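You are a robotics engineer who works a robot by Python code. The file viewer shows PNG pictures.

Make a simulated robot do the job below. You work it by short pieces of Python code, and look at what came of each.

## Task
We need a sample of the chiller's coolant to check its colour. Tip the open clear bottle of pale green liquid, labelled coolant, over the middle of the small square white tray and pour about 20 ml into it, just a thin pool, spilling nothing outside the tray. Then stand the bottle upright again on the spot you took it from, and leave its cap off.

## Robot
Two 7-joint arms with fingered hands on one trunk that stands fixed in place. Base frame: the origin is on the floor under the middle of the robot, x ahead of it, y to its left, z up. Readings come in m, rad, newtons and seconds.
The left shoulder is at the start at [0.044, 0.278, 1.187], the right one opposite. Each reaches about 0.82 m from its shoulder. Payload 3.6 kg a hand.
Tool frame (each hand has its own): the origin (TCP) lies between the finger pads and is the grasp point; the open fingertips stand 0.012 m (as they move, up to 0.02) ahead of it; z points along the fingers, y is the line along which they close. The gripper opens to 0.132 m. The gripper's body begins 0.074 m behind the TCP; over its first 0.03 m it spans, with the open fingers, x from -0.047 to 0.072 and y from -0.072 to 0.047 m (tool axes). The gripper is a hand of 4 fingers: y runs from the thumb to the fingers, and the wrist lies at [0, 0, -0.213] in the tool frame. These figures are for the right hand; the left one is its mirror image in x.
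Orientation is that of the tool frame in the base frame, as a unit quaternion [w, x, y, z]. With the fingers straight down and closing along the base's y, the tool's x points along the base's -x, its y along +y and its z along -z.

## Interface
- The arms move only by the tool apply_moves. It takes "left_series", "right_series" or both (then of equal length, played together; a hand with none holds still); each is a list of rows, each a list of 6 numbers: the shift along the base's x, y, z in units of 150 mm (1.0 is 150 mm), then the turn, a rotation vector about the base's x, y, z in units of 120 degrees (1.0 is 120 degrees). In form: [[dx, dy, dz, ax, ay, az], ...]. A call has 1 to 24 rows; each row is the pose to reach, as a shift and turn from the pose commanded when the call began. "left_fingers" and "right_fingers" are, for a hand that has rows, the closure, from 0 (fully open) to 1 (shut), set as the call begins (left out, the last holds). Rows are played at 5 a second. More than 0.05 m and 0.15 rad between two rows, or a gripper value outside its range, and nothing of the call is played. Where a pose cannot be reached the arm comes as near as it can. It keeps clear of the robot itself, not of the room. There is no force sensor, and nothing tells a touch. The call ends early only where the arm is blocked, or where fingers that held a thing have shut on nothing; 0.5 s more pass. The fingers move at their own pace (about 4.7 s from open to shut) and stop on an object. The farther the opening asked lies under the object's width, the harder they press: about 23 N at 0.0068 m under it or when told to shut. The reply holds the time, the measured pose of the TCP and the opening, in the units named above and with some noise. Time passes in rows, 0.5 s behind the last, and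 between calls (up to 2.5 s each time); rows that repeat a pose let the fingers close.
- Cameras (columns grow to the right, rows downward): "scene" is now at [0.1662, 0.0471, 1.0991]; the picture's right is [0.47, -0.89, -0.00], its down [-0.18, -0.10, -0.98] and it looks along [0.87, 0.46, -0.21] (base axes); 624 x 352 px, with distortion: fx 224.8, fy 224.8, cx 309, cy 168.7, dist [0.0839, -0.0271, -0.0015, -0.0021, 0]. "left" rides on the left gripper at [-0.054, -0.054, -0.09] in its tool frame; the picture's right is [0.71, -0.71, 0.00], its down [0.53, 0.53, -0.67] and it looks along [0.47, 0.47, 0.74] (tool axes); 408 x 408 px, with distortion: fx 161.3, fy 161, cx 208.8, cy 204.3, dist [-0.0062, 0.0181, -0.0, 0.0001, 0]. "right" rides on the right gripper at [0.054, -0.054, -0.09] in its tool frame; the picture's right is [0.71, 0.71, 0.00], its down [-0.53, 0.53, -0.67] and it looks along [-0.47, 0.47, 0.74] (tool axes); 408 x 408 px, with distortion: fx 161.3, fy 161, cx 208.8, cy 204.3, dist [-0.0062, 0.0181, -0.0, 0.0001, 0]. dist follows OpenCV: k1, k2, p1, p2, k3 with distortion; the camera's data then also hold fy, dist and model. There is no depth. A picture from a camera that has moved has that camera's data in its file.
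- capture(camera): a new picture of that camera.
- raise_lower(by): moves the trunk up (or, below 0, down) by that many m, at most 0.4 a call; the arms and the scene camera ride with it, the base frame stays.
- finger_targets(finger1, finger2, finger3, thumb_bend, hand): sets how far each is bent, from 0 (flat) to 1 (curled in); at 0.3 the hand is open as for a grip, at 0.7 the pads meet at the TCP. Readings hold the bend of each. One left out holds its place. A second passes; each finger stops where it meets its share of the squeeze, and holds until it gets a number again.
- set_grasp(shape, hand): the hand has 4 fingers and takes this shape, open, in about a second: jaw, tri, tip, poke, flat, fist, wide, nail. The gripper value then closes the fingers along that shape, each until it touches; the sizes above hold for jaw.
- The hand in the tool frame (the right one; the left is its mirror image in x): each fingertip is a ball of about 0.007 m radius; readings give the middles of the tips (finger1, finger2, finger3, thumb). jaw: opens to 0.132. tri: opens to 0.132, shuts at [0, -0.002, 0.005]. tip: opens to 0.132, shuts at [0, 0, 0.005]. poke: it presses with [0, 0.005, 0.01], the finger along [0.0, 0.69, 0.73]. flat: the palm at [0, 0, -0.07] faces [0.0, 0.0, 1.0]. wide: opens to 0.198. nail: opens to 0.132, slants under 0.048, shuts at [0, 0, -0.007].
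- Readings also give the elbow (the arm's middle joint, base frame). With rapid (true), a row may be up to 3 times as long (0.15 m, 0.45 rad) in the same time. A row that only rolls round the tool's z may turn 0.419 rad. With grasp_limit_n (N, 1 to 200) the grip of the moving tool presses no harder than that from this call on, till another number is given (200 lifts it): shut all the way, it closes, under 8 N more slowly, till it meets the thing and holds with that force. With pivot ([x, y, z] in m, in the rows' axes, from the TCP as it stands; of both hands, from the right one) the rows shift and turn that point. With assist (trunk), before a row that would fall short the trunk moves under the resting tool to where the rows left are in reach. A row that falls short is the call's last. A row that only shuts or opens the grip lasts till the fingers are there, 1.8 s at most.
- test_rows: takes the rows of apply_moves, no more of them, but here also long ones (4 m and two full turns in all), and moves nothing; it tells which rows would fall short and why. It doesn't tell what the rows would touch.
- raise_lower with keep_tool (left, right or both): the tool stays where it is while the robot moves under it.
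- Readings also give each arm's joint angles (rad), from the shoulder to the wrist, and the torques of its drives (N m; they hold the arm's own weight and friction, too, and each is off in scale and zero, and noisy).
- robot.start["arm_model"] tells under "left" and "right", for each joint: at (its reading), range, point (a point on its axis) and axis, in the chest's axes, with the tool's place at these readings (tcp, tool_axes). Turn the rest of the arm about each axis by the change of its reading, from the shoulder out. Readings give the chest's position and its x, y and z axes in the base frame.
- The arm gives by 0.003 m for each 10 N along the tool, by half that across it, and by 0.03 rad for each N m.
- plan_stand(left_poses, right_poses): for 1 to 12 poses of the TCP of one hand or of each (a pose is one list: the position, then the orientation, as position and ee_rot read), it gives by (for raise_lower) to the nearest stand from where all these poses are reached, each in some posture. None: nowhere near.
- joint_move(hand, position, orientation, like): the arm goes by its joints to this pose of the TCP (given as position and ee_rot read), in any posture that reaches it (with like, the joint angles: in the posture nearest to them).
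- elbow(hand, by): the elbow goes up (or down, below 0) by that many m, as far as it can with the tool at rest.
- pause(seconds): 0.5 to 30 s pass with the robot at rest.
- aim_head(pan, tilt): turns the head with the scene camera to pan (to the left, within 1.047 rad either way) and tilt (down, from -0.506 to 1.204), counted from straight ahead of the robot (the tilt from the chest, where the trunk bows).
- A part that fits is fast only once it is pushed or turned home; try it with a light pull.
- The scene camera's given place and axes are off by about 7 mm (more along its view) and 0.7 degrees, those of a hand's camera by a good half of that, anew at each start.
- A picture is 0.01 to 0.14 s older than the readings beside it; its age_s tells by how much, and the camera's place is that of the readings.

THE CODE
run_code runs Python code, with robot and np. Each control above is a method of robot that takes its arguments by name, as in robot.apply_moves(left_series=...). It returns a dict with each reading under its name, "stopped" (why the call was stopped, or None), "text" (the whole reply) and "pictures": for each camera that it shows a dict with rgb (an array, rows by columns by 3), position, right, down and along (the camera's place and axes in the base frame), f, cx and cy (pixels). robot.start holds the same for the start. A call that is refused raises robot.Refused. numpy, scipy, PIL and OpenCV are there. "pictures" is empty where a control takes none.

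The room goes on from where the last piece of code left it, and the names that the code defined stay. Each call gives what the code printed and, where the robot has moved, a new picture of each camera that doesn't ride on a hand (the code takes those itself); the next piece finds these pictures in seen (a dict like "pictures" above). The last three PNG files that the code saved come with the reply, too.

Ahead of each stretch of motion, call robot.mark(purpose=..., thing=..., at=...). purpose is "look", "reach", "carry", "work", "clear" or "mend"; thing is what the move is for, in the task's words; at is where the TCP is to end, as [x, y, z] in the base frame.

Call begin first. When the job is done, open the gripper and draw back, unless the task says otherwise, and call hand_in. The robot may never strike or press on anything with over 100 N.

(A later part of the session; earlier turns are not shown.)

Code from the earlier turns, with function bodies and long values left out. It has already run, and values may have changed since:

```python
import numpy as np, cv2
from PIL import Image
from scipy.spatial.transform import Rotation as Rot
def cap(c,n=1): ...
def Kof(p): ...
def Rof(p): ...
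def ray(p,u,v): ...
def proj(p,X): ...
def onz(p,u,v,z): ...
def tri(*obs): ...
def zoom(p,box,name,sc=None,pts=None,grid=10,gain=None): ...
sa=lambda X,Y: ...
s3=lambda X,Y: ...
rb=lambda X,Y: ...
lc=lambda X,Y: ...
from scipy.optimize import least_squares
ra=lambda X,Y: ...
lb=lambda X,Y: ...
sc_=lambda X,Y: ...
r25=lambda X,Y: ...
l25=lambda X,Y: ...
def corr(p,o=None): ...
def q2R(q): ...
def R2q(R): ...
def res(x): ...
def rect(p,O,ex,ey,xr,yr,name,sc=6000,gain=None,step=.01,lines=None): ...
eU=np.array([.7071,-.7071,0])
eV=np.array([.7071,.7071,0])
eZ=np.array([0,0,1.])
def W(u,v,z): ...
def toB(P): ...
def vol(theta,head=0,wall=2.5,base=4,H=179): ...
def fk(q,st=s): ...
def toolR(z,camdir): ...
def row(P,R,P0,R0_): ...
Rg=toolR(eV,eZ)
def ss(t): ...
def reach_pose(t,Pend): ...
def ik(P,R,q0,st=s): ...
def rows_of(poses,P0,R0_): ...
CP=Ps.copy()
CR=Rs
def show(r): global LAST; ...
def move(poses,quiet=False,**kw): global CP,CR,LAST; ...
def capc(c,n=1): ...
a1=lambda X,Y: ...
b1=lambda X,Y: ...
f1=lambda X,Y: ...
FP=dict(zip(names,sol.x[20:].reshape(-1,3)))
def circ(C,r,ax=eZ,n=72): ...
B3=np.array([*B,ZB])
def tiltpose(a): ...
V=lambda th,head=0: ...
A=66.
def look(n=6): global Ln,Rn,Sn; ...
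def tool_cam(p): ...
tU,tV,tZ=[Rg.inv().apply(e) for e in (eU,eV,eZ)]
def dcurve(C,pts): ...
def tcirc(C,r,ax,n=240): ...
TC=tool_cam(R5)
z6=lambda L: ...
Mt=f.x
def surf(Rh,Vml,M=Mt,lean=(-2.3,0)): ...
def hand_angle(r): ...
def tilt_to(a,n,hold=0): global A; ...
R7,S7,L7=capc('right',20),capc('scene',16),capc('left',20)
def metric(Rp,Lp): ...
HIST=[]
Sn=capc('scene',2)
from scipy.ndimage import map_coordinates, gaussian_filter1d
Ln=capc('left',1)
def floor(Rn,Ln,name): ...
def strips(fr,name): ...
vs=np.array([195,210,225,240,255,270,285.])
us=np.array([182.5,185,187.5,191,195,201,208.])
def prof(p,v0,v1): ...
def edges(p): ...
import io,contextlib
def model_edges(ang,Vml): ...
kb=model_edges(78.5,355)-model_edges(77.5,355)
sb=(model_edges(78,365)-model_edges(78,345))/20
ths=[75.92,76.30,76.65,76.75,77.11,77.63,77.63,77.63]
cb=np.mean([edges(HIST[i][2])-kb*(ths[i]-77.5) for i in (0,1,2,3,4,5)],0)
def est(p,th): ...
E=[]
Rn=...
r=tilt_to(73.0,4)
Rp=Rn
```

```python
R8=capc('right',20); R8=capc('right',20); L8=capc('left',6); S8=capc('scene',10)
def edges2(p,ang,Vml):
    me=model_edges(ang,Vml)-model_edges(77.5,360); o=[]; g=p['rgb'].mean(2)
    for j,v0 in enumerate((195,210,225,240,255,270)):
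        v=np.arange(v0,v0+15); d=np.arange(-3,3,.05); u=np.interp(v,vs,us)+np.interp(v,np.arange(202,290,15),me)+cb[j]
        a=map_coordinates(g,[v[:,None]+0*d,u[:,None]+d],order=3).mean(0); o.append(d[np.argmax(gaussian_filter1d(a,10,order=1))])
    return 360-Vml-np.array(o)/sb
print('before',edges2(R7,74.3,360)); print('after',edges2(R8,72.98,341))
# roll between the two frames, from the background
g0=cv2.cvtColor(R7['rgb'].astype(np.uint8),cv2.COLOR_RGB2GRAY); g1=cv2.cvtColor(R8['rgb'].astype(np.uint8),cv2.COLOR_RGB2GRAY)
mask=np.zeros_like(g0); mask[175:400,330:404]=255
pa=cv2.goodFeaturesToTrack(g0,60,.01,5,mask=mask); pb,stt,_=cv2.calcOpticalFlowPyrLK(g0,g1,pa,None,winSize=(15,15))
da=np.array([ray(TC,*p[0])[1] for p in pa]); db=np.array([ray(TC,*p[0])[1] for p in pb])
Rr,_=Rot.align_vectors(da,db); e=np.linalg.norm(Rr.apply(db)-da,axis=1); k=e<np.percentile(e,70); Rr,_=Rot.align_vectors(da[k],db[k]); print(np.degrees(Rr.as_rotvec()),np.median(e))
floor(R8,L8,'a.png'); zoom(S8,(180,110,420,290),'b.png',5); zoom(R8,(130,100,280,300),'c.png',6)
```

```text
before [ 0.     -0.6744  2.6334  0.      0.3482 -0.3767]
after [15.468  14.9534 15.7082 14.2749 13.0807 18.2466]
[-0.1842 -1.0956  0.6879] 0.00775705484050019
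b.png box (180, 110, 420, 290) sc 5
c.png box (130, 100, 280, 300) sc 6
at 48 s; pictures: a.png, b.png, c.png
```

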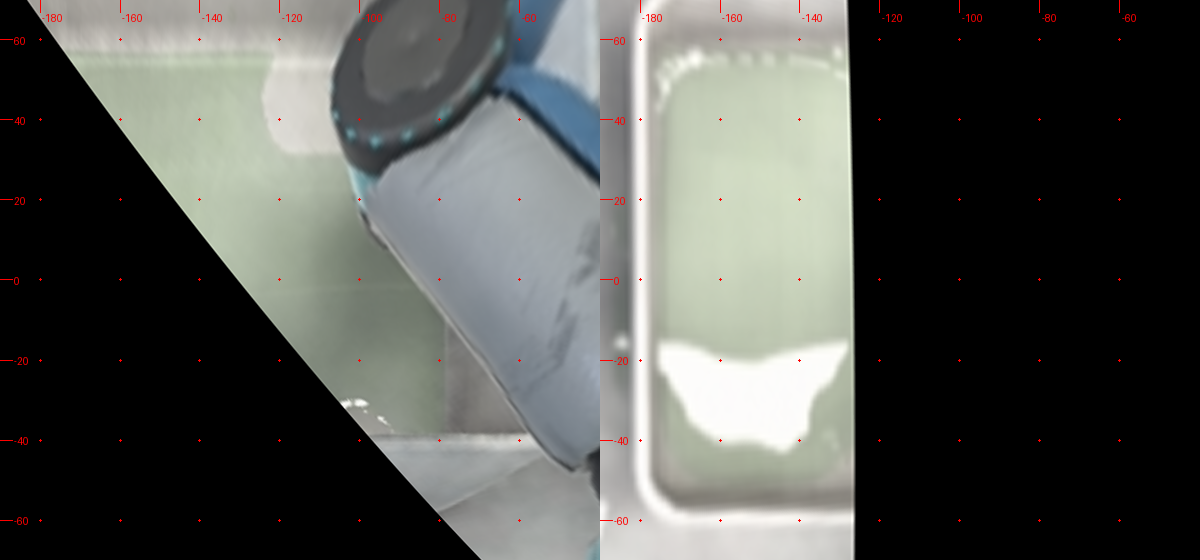

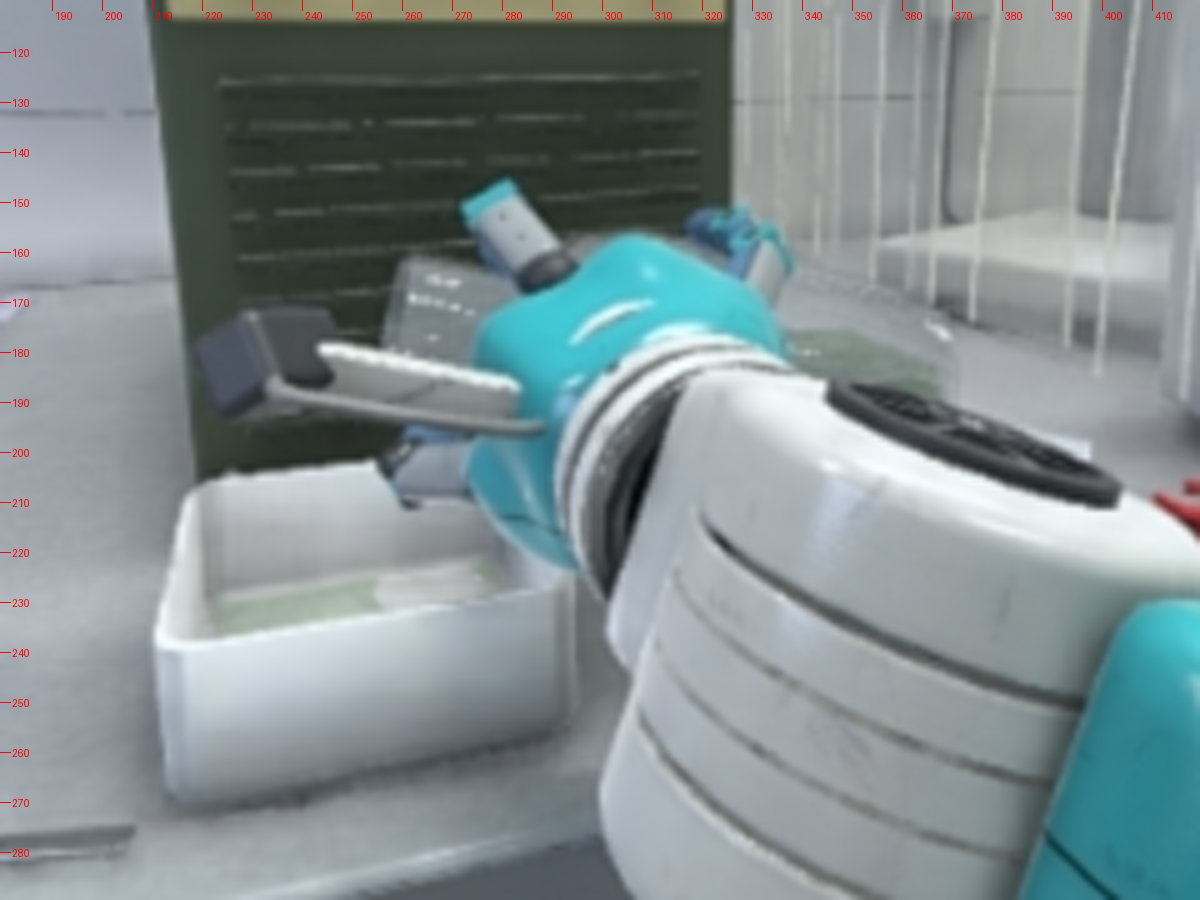

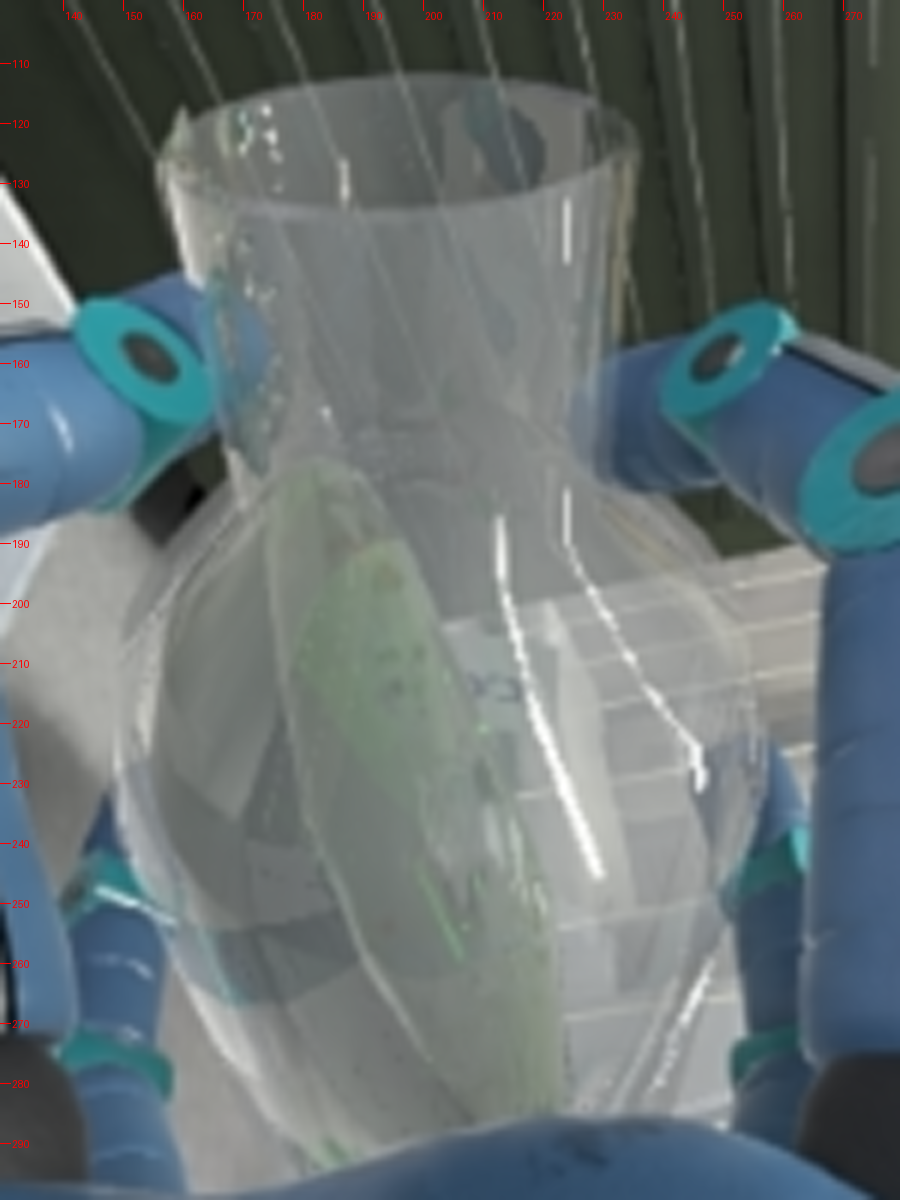

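```python
from scipy.ndimage import gaussian_filter
def world_cam(P,R):
    q=dict(TC); q['position']=P+R.apply(TC['position'])
    for k in('right','down','along'): q[k]=R.apply(TC[k])
    return q
Pref=W(-.0654,.0033,.1044); Rref=Rot.from_rotvec(-eV*np.radians(74.3))*Rg; Cref=world_cam(Pref,Rref)
mk=np.zeros((408,408),np.uint8)
cv2.fillPoly(mk,[np.array([(85,12),(385,12),(380,110),(335,160),(300,150),(250,140),(245,100),(150,105),(85,45)])],1)
cv2.fillPoly(mk,[np.array([(345,185),(396,180),(396,370),(345,320)])],2)
vv,uu=np.nonzero(mk); lab=mk[vv,uu]
xy=cv2.undistortPoints(np.stack([uu,vv],1)[:,None].astype(float),Kof(TC),np.array(TC['dist']))[:,0]
D=np.c_[xy,np.ones(len(xy))]@Rof(Cref).T
nrm=np.cross(FP['panR']-FP['panL'],eZ); nrm/=np.linalg.norm(nrm)
tt=np.where(lab==1,((FP['panL']-Cref['position'])@nrm)/(D@nrm),1.5/np.linalg.norm(D,axis=1)); XW=Cref['position']+D*tt[:,None]
def hp(p,sg): g=np.log(p['rgb'].mean(2)+10); return gaussian_filter(g,sg)-gaussian_filter(g,4*sg)
def align(p,a0):
    P,R=tiltpose(a0); P=P+Pref-tiltpose(74.3)[0]; x=np.zeros(6)
    for sg in(2.5,1.0):
        g0=hp(R7,sg);g1=hp(p,sg); w=np.abs(g0[vv,uu]); k=np.r_[np.nonzero((lab==1)&(w>np.percentile(w[lab==1],75)))[0][::2],np.nonzero((lab==2)&(w>np.percentile(w[lab==2],65)))[0]]
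        def f(x):
            uv=proj(world_cam(P+x[:3]*1e-3,Rot.from_rotvec(np.radians(x[3:]))*R),XW[k]); return map_coordinates(g1,[uv[:,1],uv[:,0]],order=1,mode='nearest')-g0[vv[k],uu[k]]
        x=least_squares(f,x,loss='soft_l1',f_scale=.03).x
    Rw=Rot.from_rotvec(np.radians(x[3:]))*R
    return np.degrees(np.arccos(Rw.apply(tZ)[2])),np.degrees(np.arcsin(Rw.apply(tV)[2])),Rw
def shiftx(p,box,ref=None):
    x0,y0,x1,y1=box; a=np.gradient(gaussian_filter((ref or R7)['rgb'].mean(2),.7),axis=1)[y0:y1,x0:x1]; g=np.gradient(gaussian_filter(p['rgb'].mean(2),.7),axis=1)[y0-3:y1+3,x0-6:x1+6]
    Y,X=np.mgrid[3:3+y1-y0,6:6+x1-x0]; ds=np.arange(-2,2,.04); c=[np.corrcoef(map_coordinates(g,[Y,X+d],order=3).ravel(),a.ravel())[0,1] for d in ds]; return round(ds[np.argmax(c)],2)
frames=[(R7,74.3,360)]+[(h[2],t,360) for h,t in zip(HIST,ths)]+[(HIST[i][2],78.5,345) for i in(8,10,14,18,19,20)]+[(R8,73,345)]
AL=[]
for p,a0,v0 in frames:
    a,pit,Rw=align(p,a0); AL.append(Rw)
    print(a0,round(a,2),'pitch',round(pit,2),edges2(p,a,v0).round(1),'bottle shift',[float(shiftx(p,b)) for b in[(229,135,238,155),(152,208,161,228),(150,225,166,248),(136,250,150,268)]])
```

```text
74.3 74.3 pitch 0.0 [ 0.  -0.7  2.6  0.   0.3 -0.4] bottle shift [0.0, 0.0, 0.0, 0.0]
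75.92 75.95 pitch -0.07 [ 0.7  1.   0.7  0.7 -1.  -1.5] bottle shift [0.16, 0.04, 0.0, -0.04]
76.3 76.33 pitch 0.05 [-0.4 -0.7 -0.3 -2.4 -1.4 -3.8] bottle shift [0.08, 0.04, 0.0, 0.0]
76.65 76.68 pitch 0.21 [-2.1 -2.  -2.3 -2.  -1.4 -0.8] bottle shift [0.16, 0.08, 0.0, 0.0]
76.75 76.92 pitch -0.21 [1.8 2.7 3.6 4.1 3.5 3. ] bottle shift [0.16, 0.08, 0.04, 0.0]
77.11 77.32 pitch -0.08 [ 4.2  3.   3.3  4.1  2.1 -0.4] bottle shift [0.16, 0.08, 0.04, 0.0]
77.63 77.71 pitch -0.04 [2.5 2.  1.6 1.  0.3 1.1] bottle shift [0.08, 0.08, 0.04, 0.04]
77.63 77.69 pitch -0.04 [4.6 4.  4.6 3.  3.5 3.4] bottle shift [0.08, 0.08, 0.04, 0.0]
77.63 77.69 pitch -0.04 [5.3 4.4 4.  5.4 3.8 3.4] bottle shift [0.08, 0.08, 0.04, 0.0]
78.5 78.53 pitch -0.05 [8.6 7.9 9.1 9.6 7.3 5.6] bottle shift [-0.08, 0.08, 0.04, 0.04]
78.5 78.53 pitch -0.04 [13.9 11.3 11.  12.  11.5 10.9] bottle shift [-0.12, 0.08, 0.04, 0.08]
78.5 78.54 pitch -0.06 [16.4 15.  16.3 15.  12.9 13.1] bottle shift [-0.12, 0.08, 0.04, 0.04]
78.5 78.54 pitch -0.05 [18.5 17.7 19.3 17.7 16.4 15. ] bottle shift [-0.12, 0.12, 0.04, 0.04]
78.5 78.54 pitch -0.04 [18.9 18.4 18.6 19.4 17.4 16.5] bottle shift [-0.12, 0.12, 0.04, 0.08]
78.5 78.54 pitch -0.04 [19.2 18.  19.  20.1 17.8 16.9] bottle shift [-0.08, 0.12, 0.04, 0.04]
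73 73.01 pitch -0.28 [15.4 15.3 15.7 14.7 13.6 18.4] bottle shift [-0.12, 0.0, 0.0, 0.04]
at 48 s; pictures: none, as the robot has not moved
```

```python
def lines(Rw,Vml):
    with contextlib.redirect_stdout(io.StringIO()):
        P=surf(Rw,Vml,M=Mt+[0,.001,0],lean=(-1.0,-1))[:-80]
    n=len(P)//2; Q=sorted([P[:n],P[n:]],key=lambda q:(q@tV).mean()); return [proj(TC,q) for q in Q]
def meas(p,Rw,Vml):
    g=p['rgb'].mean(2); o=[]; uv=lines(Rw,Vml)[0]; uv=uv[np.argsort(uv[:,1])]
    for j,v0 in enumerate((195,210,225,240,255,270)):
        v=np.arange(v0,v0+15); d=np.arange(-3,3,.05)+off[j]; u=np.interp(v,uv[:,1],uv[:,0])
        a=map_coordinates(g,[v[:,None]+0*d,u[:,None]+d],order=3).mean(0); o.append(d[np.argmax(gaussian_filter1d(a,10,order=1))]-off[j])
    return 360-Vml-np.array(o)/sb
off=np.array([np.interp(np.arange(v0,v0+15),vs,us).mean() for v0 in (195,210,225,240,255,270)])+cb-model_edges(77.5,360); print(off)
for (p,a0,v0),Rw in zip(frames,AL): print(a0,meas(p,Rw,v0).round(1))
PS=[]
for i in range(3):
    r=robot.pause(seconds=0.6); p=capc('right',4); PS.append(p); a,pit,Rw=align(p,73); print(r['clock'],round(a,2),round(pit,2),meas(p,Rw,343).round(1))
strips([R7,R8]+PS,'b.png'); floor(PS[-1],capc('left',2),'a.png')
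```

```text
[3.8306 3.7329 3.7284 4.2125 3.9247 3.523 ]
74.3 [ 0.  -0.7 -0.3  0.  -0.3 -2.3]
75.92 [ 0.7  0.7  0.   0.3 -2.1 -3. ]
76.3 [ 0.  -0.7 -0.3 -1.7 -1.7 -2.6]
76.65 [-1.4 -1.  -2.  -0.3  0.   0.8]
76.75 [1.1 1.7 0.3 2.4 1.7 0.8]
77.11 [ 3.9  2.7  2.   3.4  1.4 -0.8]
77.63 [2.5 2.  1.3 1.  0.  0. ]
77.63 [4.2 4.  4.3 3.  3.1 2.6]
77.63 [4.9 4.4 3.  5.1 3.8 3. ]
78.5 [8.6 8.3 9.1 9.6 7.  5.2]
78.5 [13.9 11.6 10.7 12.  11.5  9.3]
78.5 [16.1 15.  15.  14.7 12.6 11.6]
78.5 [18.5 17.7 18.6 17.4 16.4 13.5]
78.5 [18.5 18.  17.3 19.4 17.4 15. ]
78.5 [18.9 18.  18.  19.7 17.8 15.8]
73 [14.6 13.7 13.4 13.  10.5 11.6]
48.4 73.01 -0.28 [14.5 14.  13.  12.9 10.  11.3]
49.0 73.01 -0.29 [15.2 14.3 13.7 13.6 10.7 11.3]
49.6 73.01 -0.29 [15.2 13.6 13.7 13.3 10.7 11.3]
at 50 s; pictures: scene, b.png, a.png
```

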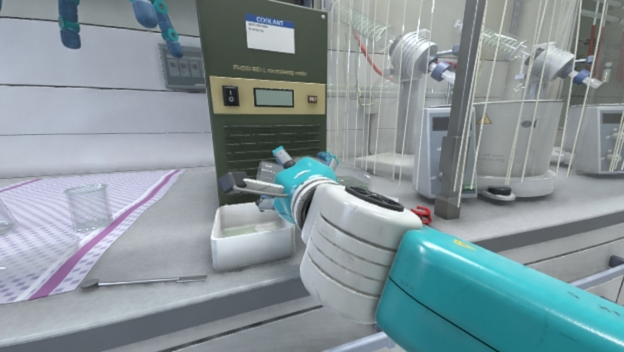

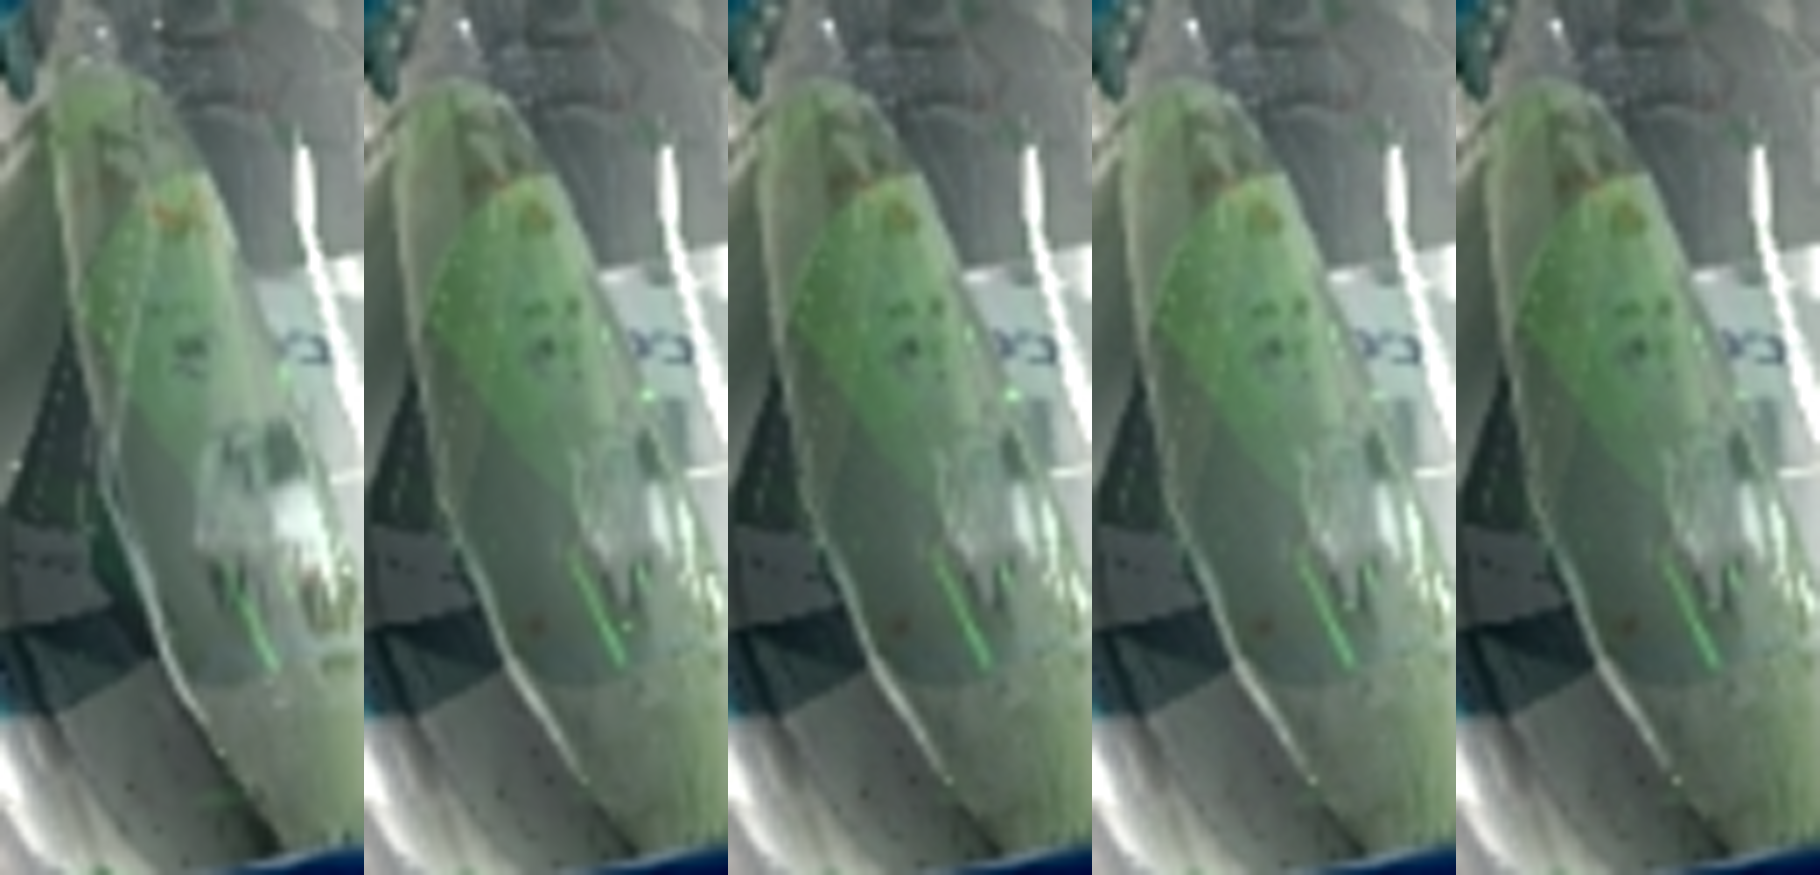

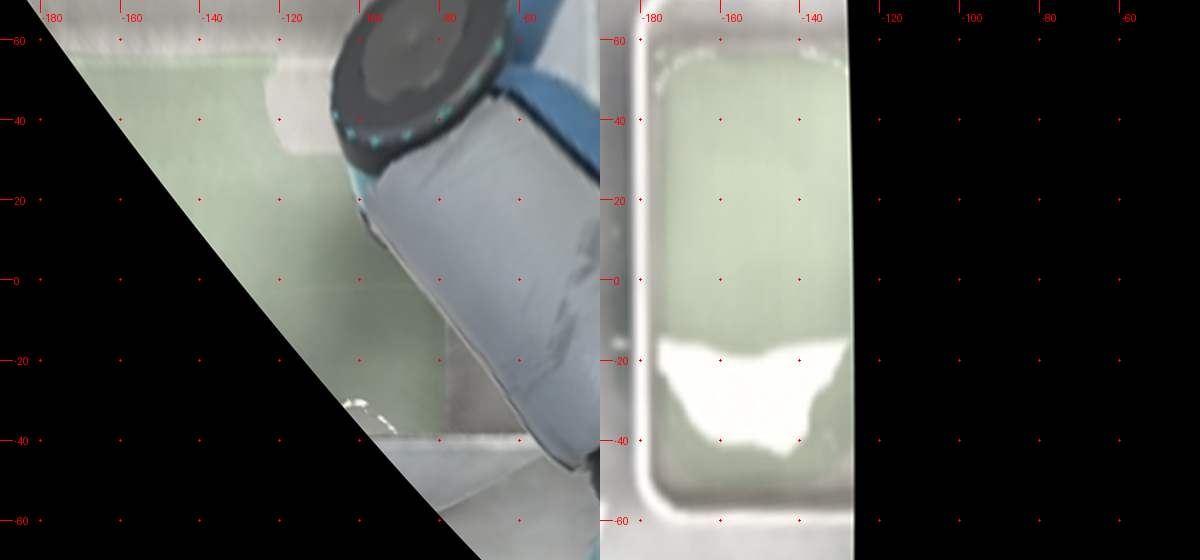

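```python
robot.mark(purpose='work',thing='pour coolant from the bottle into the white tray',at=[float(x) for x in tiltpose(78.8)[0]])
r=tilt_to(78.8,7); E2=[]; H2=[]
for i in range(12):
    th=np.mean(hand_angle(r)); Rn=capc('right',1); e,d=est(Rn,th); E2.append((r['clock'],e)); H2.append((r['clock'],th,Rn))
    print(r['clock'],round(th,2),round(e,1),d.round(1),r['right_gripper_width'])
    if e>=22.6 and i>0: break
    r=tilt_to(A+78.8-th,1) if (th<78.65 and i<3) else robot.pause(seconds=0.5)
r=tilt_to(73.0,4)
Rp=Rn; look(8); R9=capc('right',16); a,pit,Rw=align(R9,73); print(round(a,2),round(pit,2),meas(R9,Rw,340).round(1))
zoom(H2[-2][2],(0,40,280,300),'b.png',5); floor(R9,Ln,'a.png'); zoom(Sn,(180,110,420,290),'c.png',5)
```

```text
t 51.1 A 78.8 (np.float64(78.49), np.float64(78.53)) [-0.0684  0.0028  0.1044] None
51.1 78.51 17.8 [19.1 17.4 16.6 17.8 18.7 19. ] 0.0757
t 51.9 A 79.09 (np.float64(78.96), np.float64(78.82)) [-0.068   0.0028  0.1044] None
51.9 78.89 20.4 [22.4 20.3 19.8 22.4 20.4 19.9] 0.0757
52.8 78.89 20.4 [22.4 19.7 20.4 21.  20.4 20.7] 0.0757
53.8 78.89 21.0 [21.  20.3 21.1 21.  20.4 20.7] 0.0757
54.7 78.89 23.0 [23.1 23.  23.7 23.  21.8 22.2] 0.0757
t 56.4 A 73.0 (np.float64(72.74), np.float64(72.86)) [-0.0649  0.0016  0.1048] None
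72.86 0.02 [20.7 19.  20.3 20.  15.8 15.1]
b.png box (0, 40, 280, 300) sc 5
c.png box (180, 110, 420, 290) sc 5
at 58 s; pictures: scene, b.png, a.png, c.png
```

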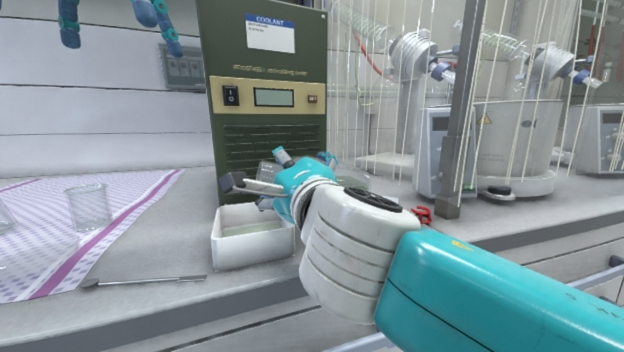

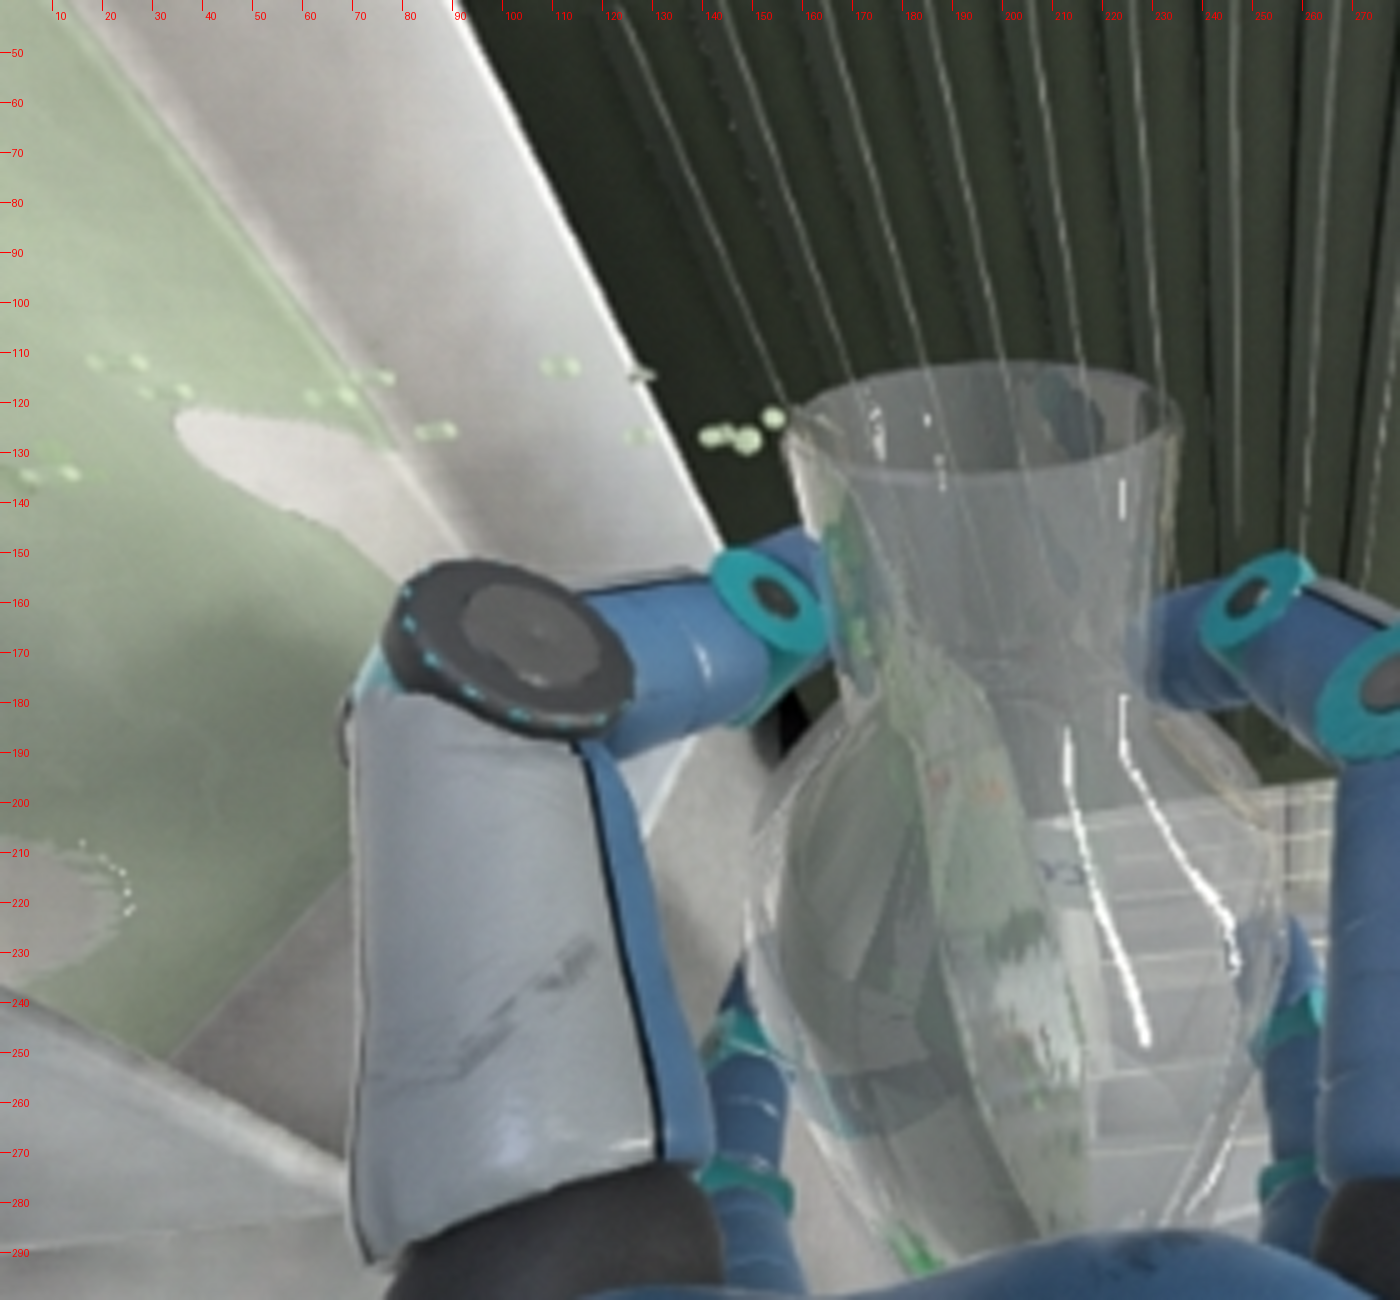

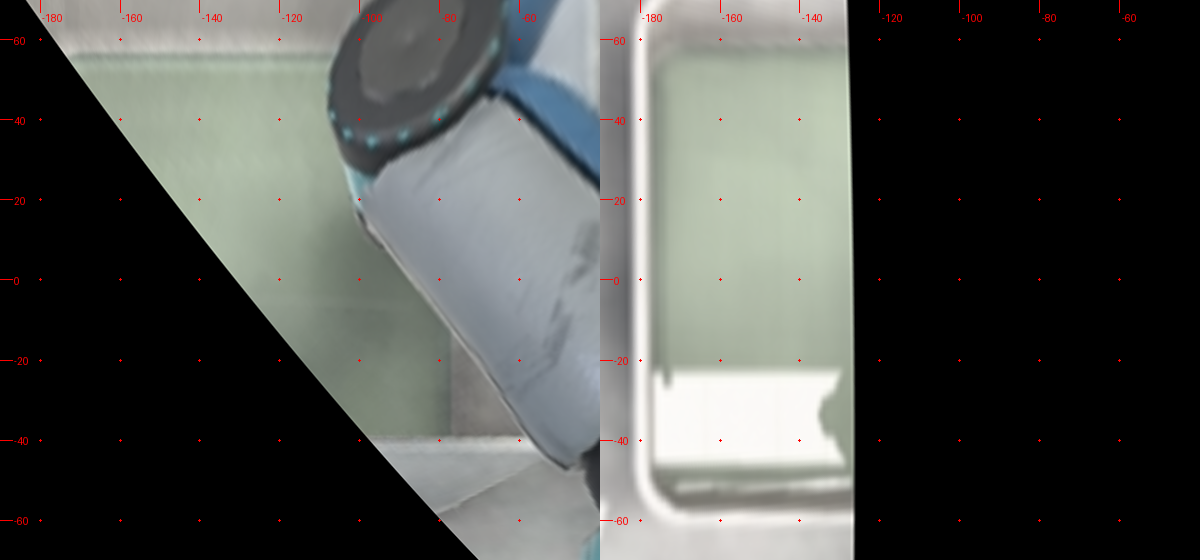

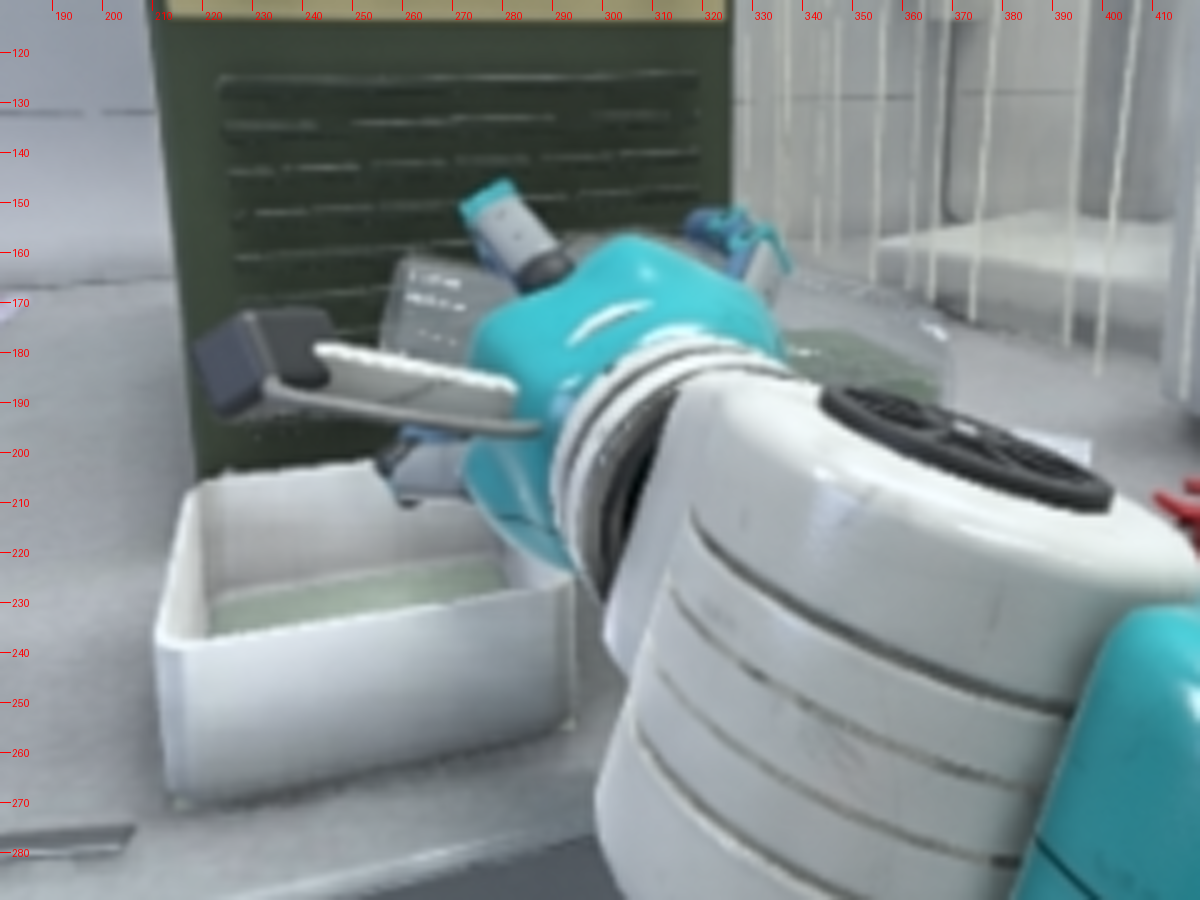

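```python
robot.mark(purpose='carry',thing='bottle of coolant',at=[float(x) for x in W(.002,.001,.125)])
ps=[tiltpose(73*(1-ss(t))) for t in np.linspace(0,1,23)[1:-1]]
Rd=Rot.from_rotvec(eV*np.radians(1.0))*Rg
ps+=[(W(.0015,.001,.146),Rg),(W(.002,.001,.139),Rd),(W(.002,.001,.135),Rd)]
print(robot.test_rows(right_series=rows_of(ps,CP,CR))['text'])
r=move(ps); A=0
R10=capc('right',20); S10=capc('scene',20)
zoom(R10,(100,90,310,300),'a.png',6,grid=10)
P=np.vstack([circ(B3+eZ*.177,.0197),circ(B3+eZ*.003,.042)])
zoom(S10,(200,100,400,280),'b.png',6,pts=proj(S10,P+eZ*.010))
```

```text
every row is in reach
right fingertips at the last pose, as now bent (base frame): [[0.542, 0.181, 1.054], [0.559, 0.165, 0.993], [0.495, 0.228, 0.99], [0.511, 0.214, 1.064]]
t 63.4 stopped None pos(UVZ) [-0.0001  0.0006  0.1365] cmd [0.002 0.001 0.135] rot err deg [-0.1291  0.1973  0.0642] w 0.0757
 bend [0.59, 0.38, 0.34, 0.5] tips [[0.0263, 0.0, 0.004], [-0.0003, 0.0597, 0.0049], [-0.0661, 0.0, 0.004], [-0.0002, -0.0381, 0.0049]]
 q [0.731, -0.138, -0.728, 1.459, -0.19, -0.496, 2.941] tau [13.7, -6.27, 2.96, 6.64, -0.41, 1.82, 0.12] chest [0.0061, 0.001, 1.1697]
a.png box (100, 90, 310, 300) sc 6
b.png box (200, 100, 400, 280) sc 6
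at 63 s; pictures: scene, a.png, b.png
```

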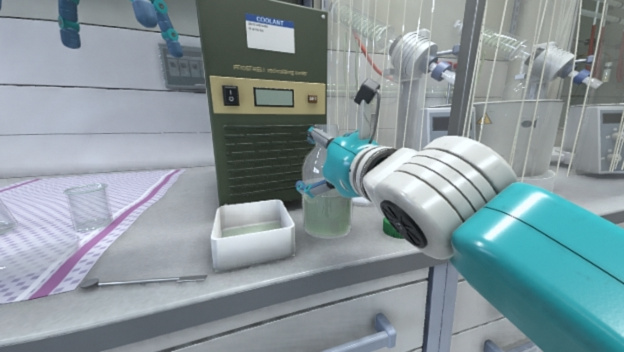

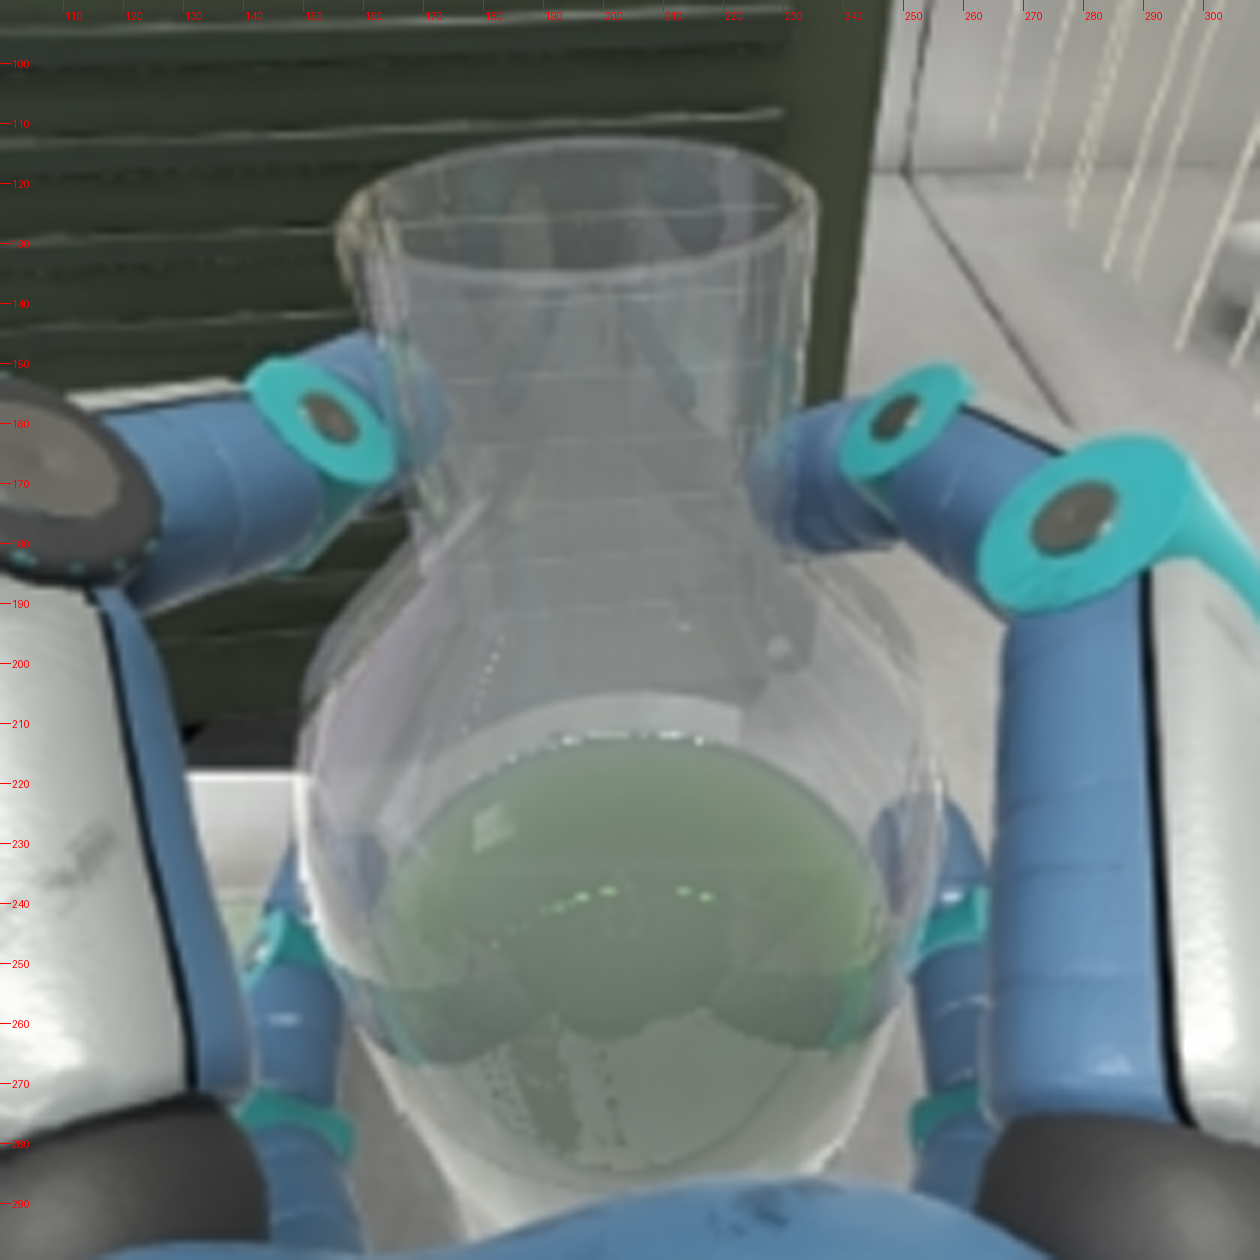

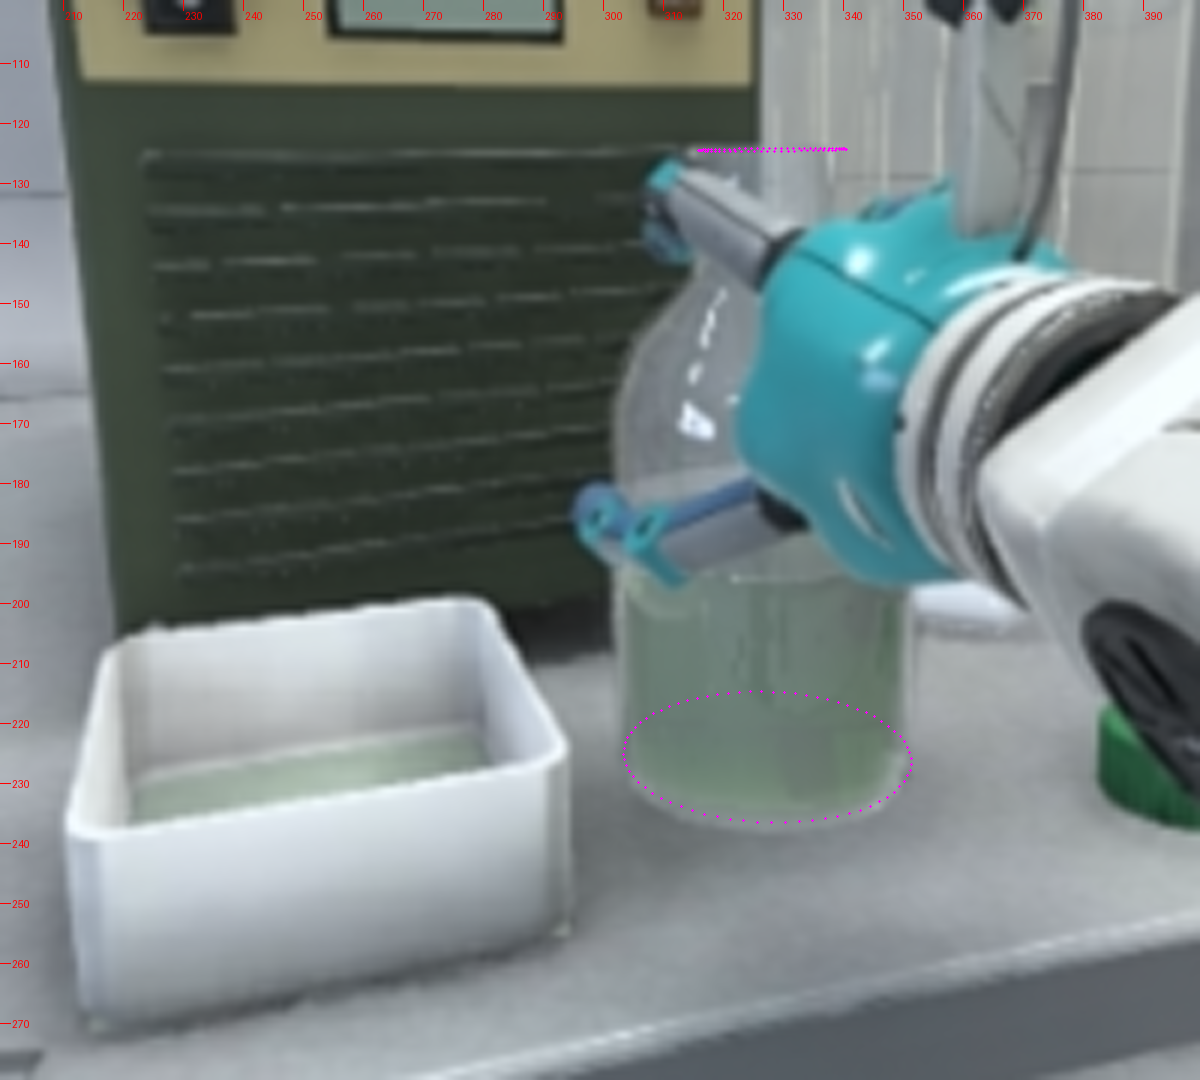

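```python
P0=CP.copy(); P1=W(.0045,.002,.1248); Rd2=Rot.from_rotvec(eV*np.radians(1.3))*Rg
r=move([(P0+(P1-P0)*t,Rd2) for t in (.4,.72,.92,1)])
S11=capc('scene',12); R11=capc('right',12)
zoom(S11,(200,100,400,280),'b.png',6,pts=proj(S11,P)); zoom(R11,(100,90,310,300),'a.png',5,grid=10)
```

```text
t 64.5 stopped None pos(UVZ) [0.0032 0.0015 0.1259] cmd [0.0045 0.002  0.1248] rot err deg [-0.1276  0.0118  0.1791] w 0.0757
 bend [0.59, 0.38, 0.34, 0.5] tips [[0.0263, 0.0, 0.004], [-0.0003, 0.0597, 0.0049], [-0.0661, 0.0, 0.004], [-0.0002, -0.0381, 0.0049]]
 q [0.731, -0.124, -0.747, 1.44, -0.222, -0.469, 2.991] tau [13.35, -5.91, 3.28, 6.45, -0.57, 1.59, 0.0] chest [0.006, 0.0009, 1.1698]
b.png box (200, 100, 400, 280) sc 6
a.png box (100, 90, 310, 300) sc 5
at 64 s; pictures: scene, b.png, a.png
```

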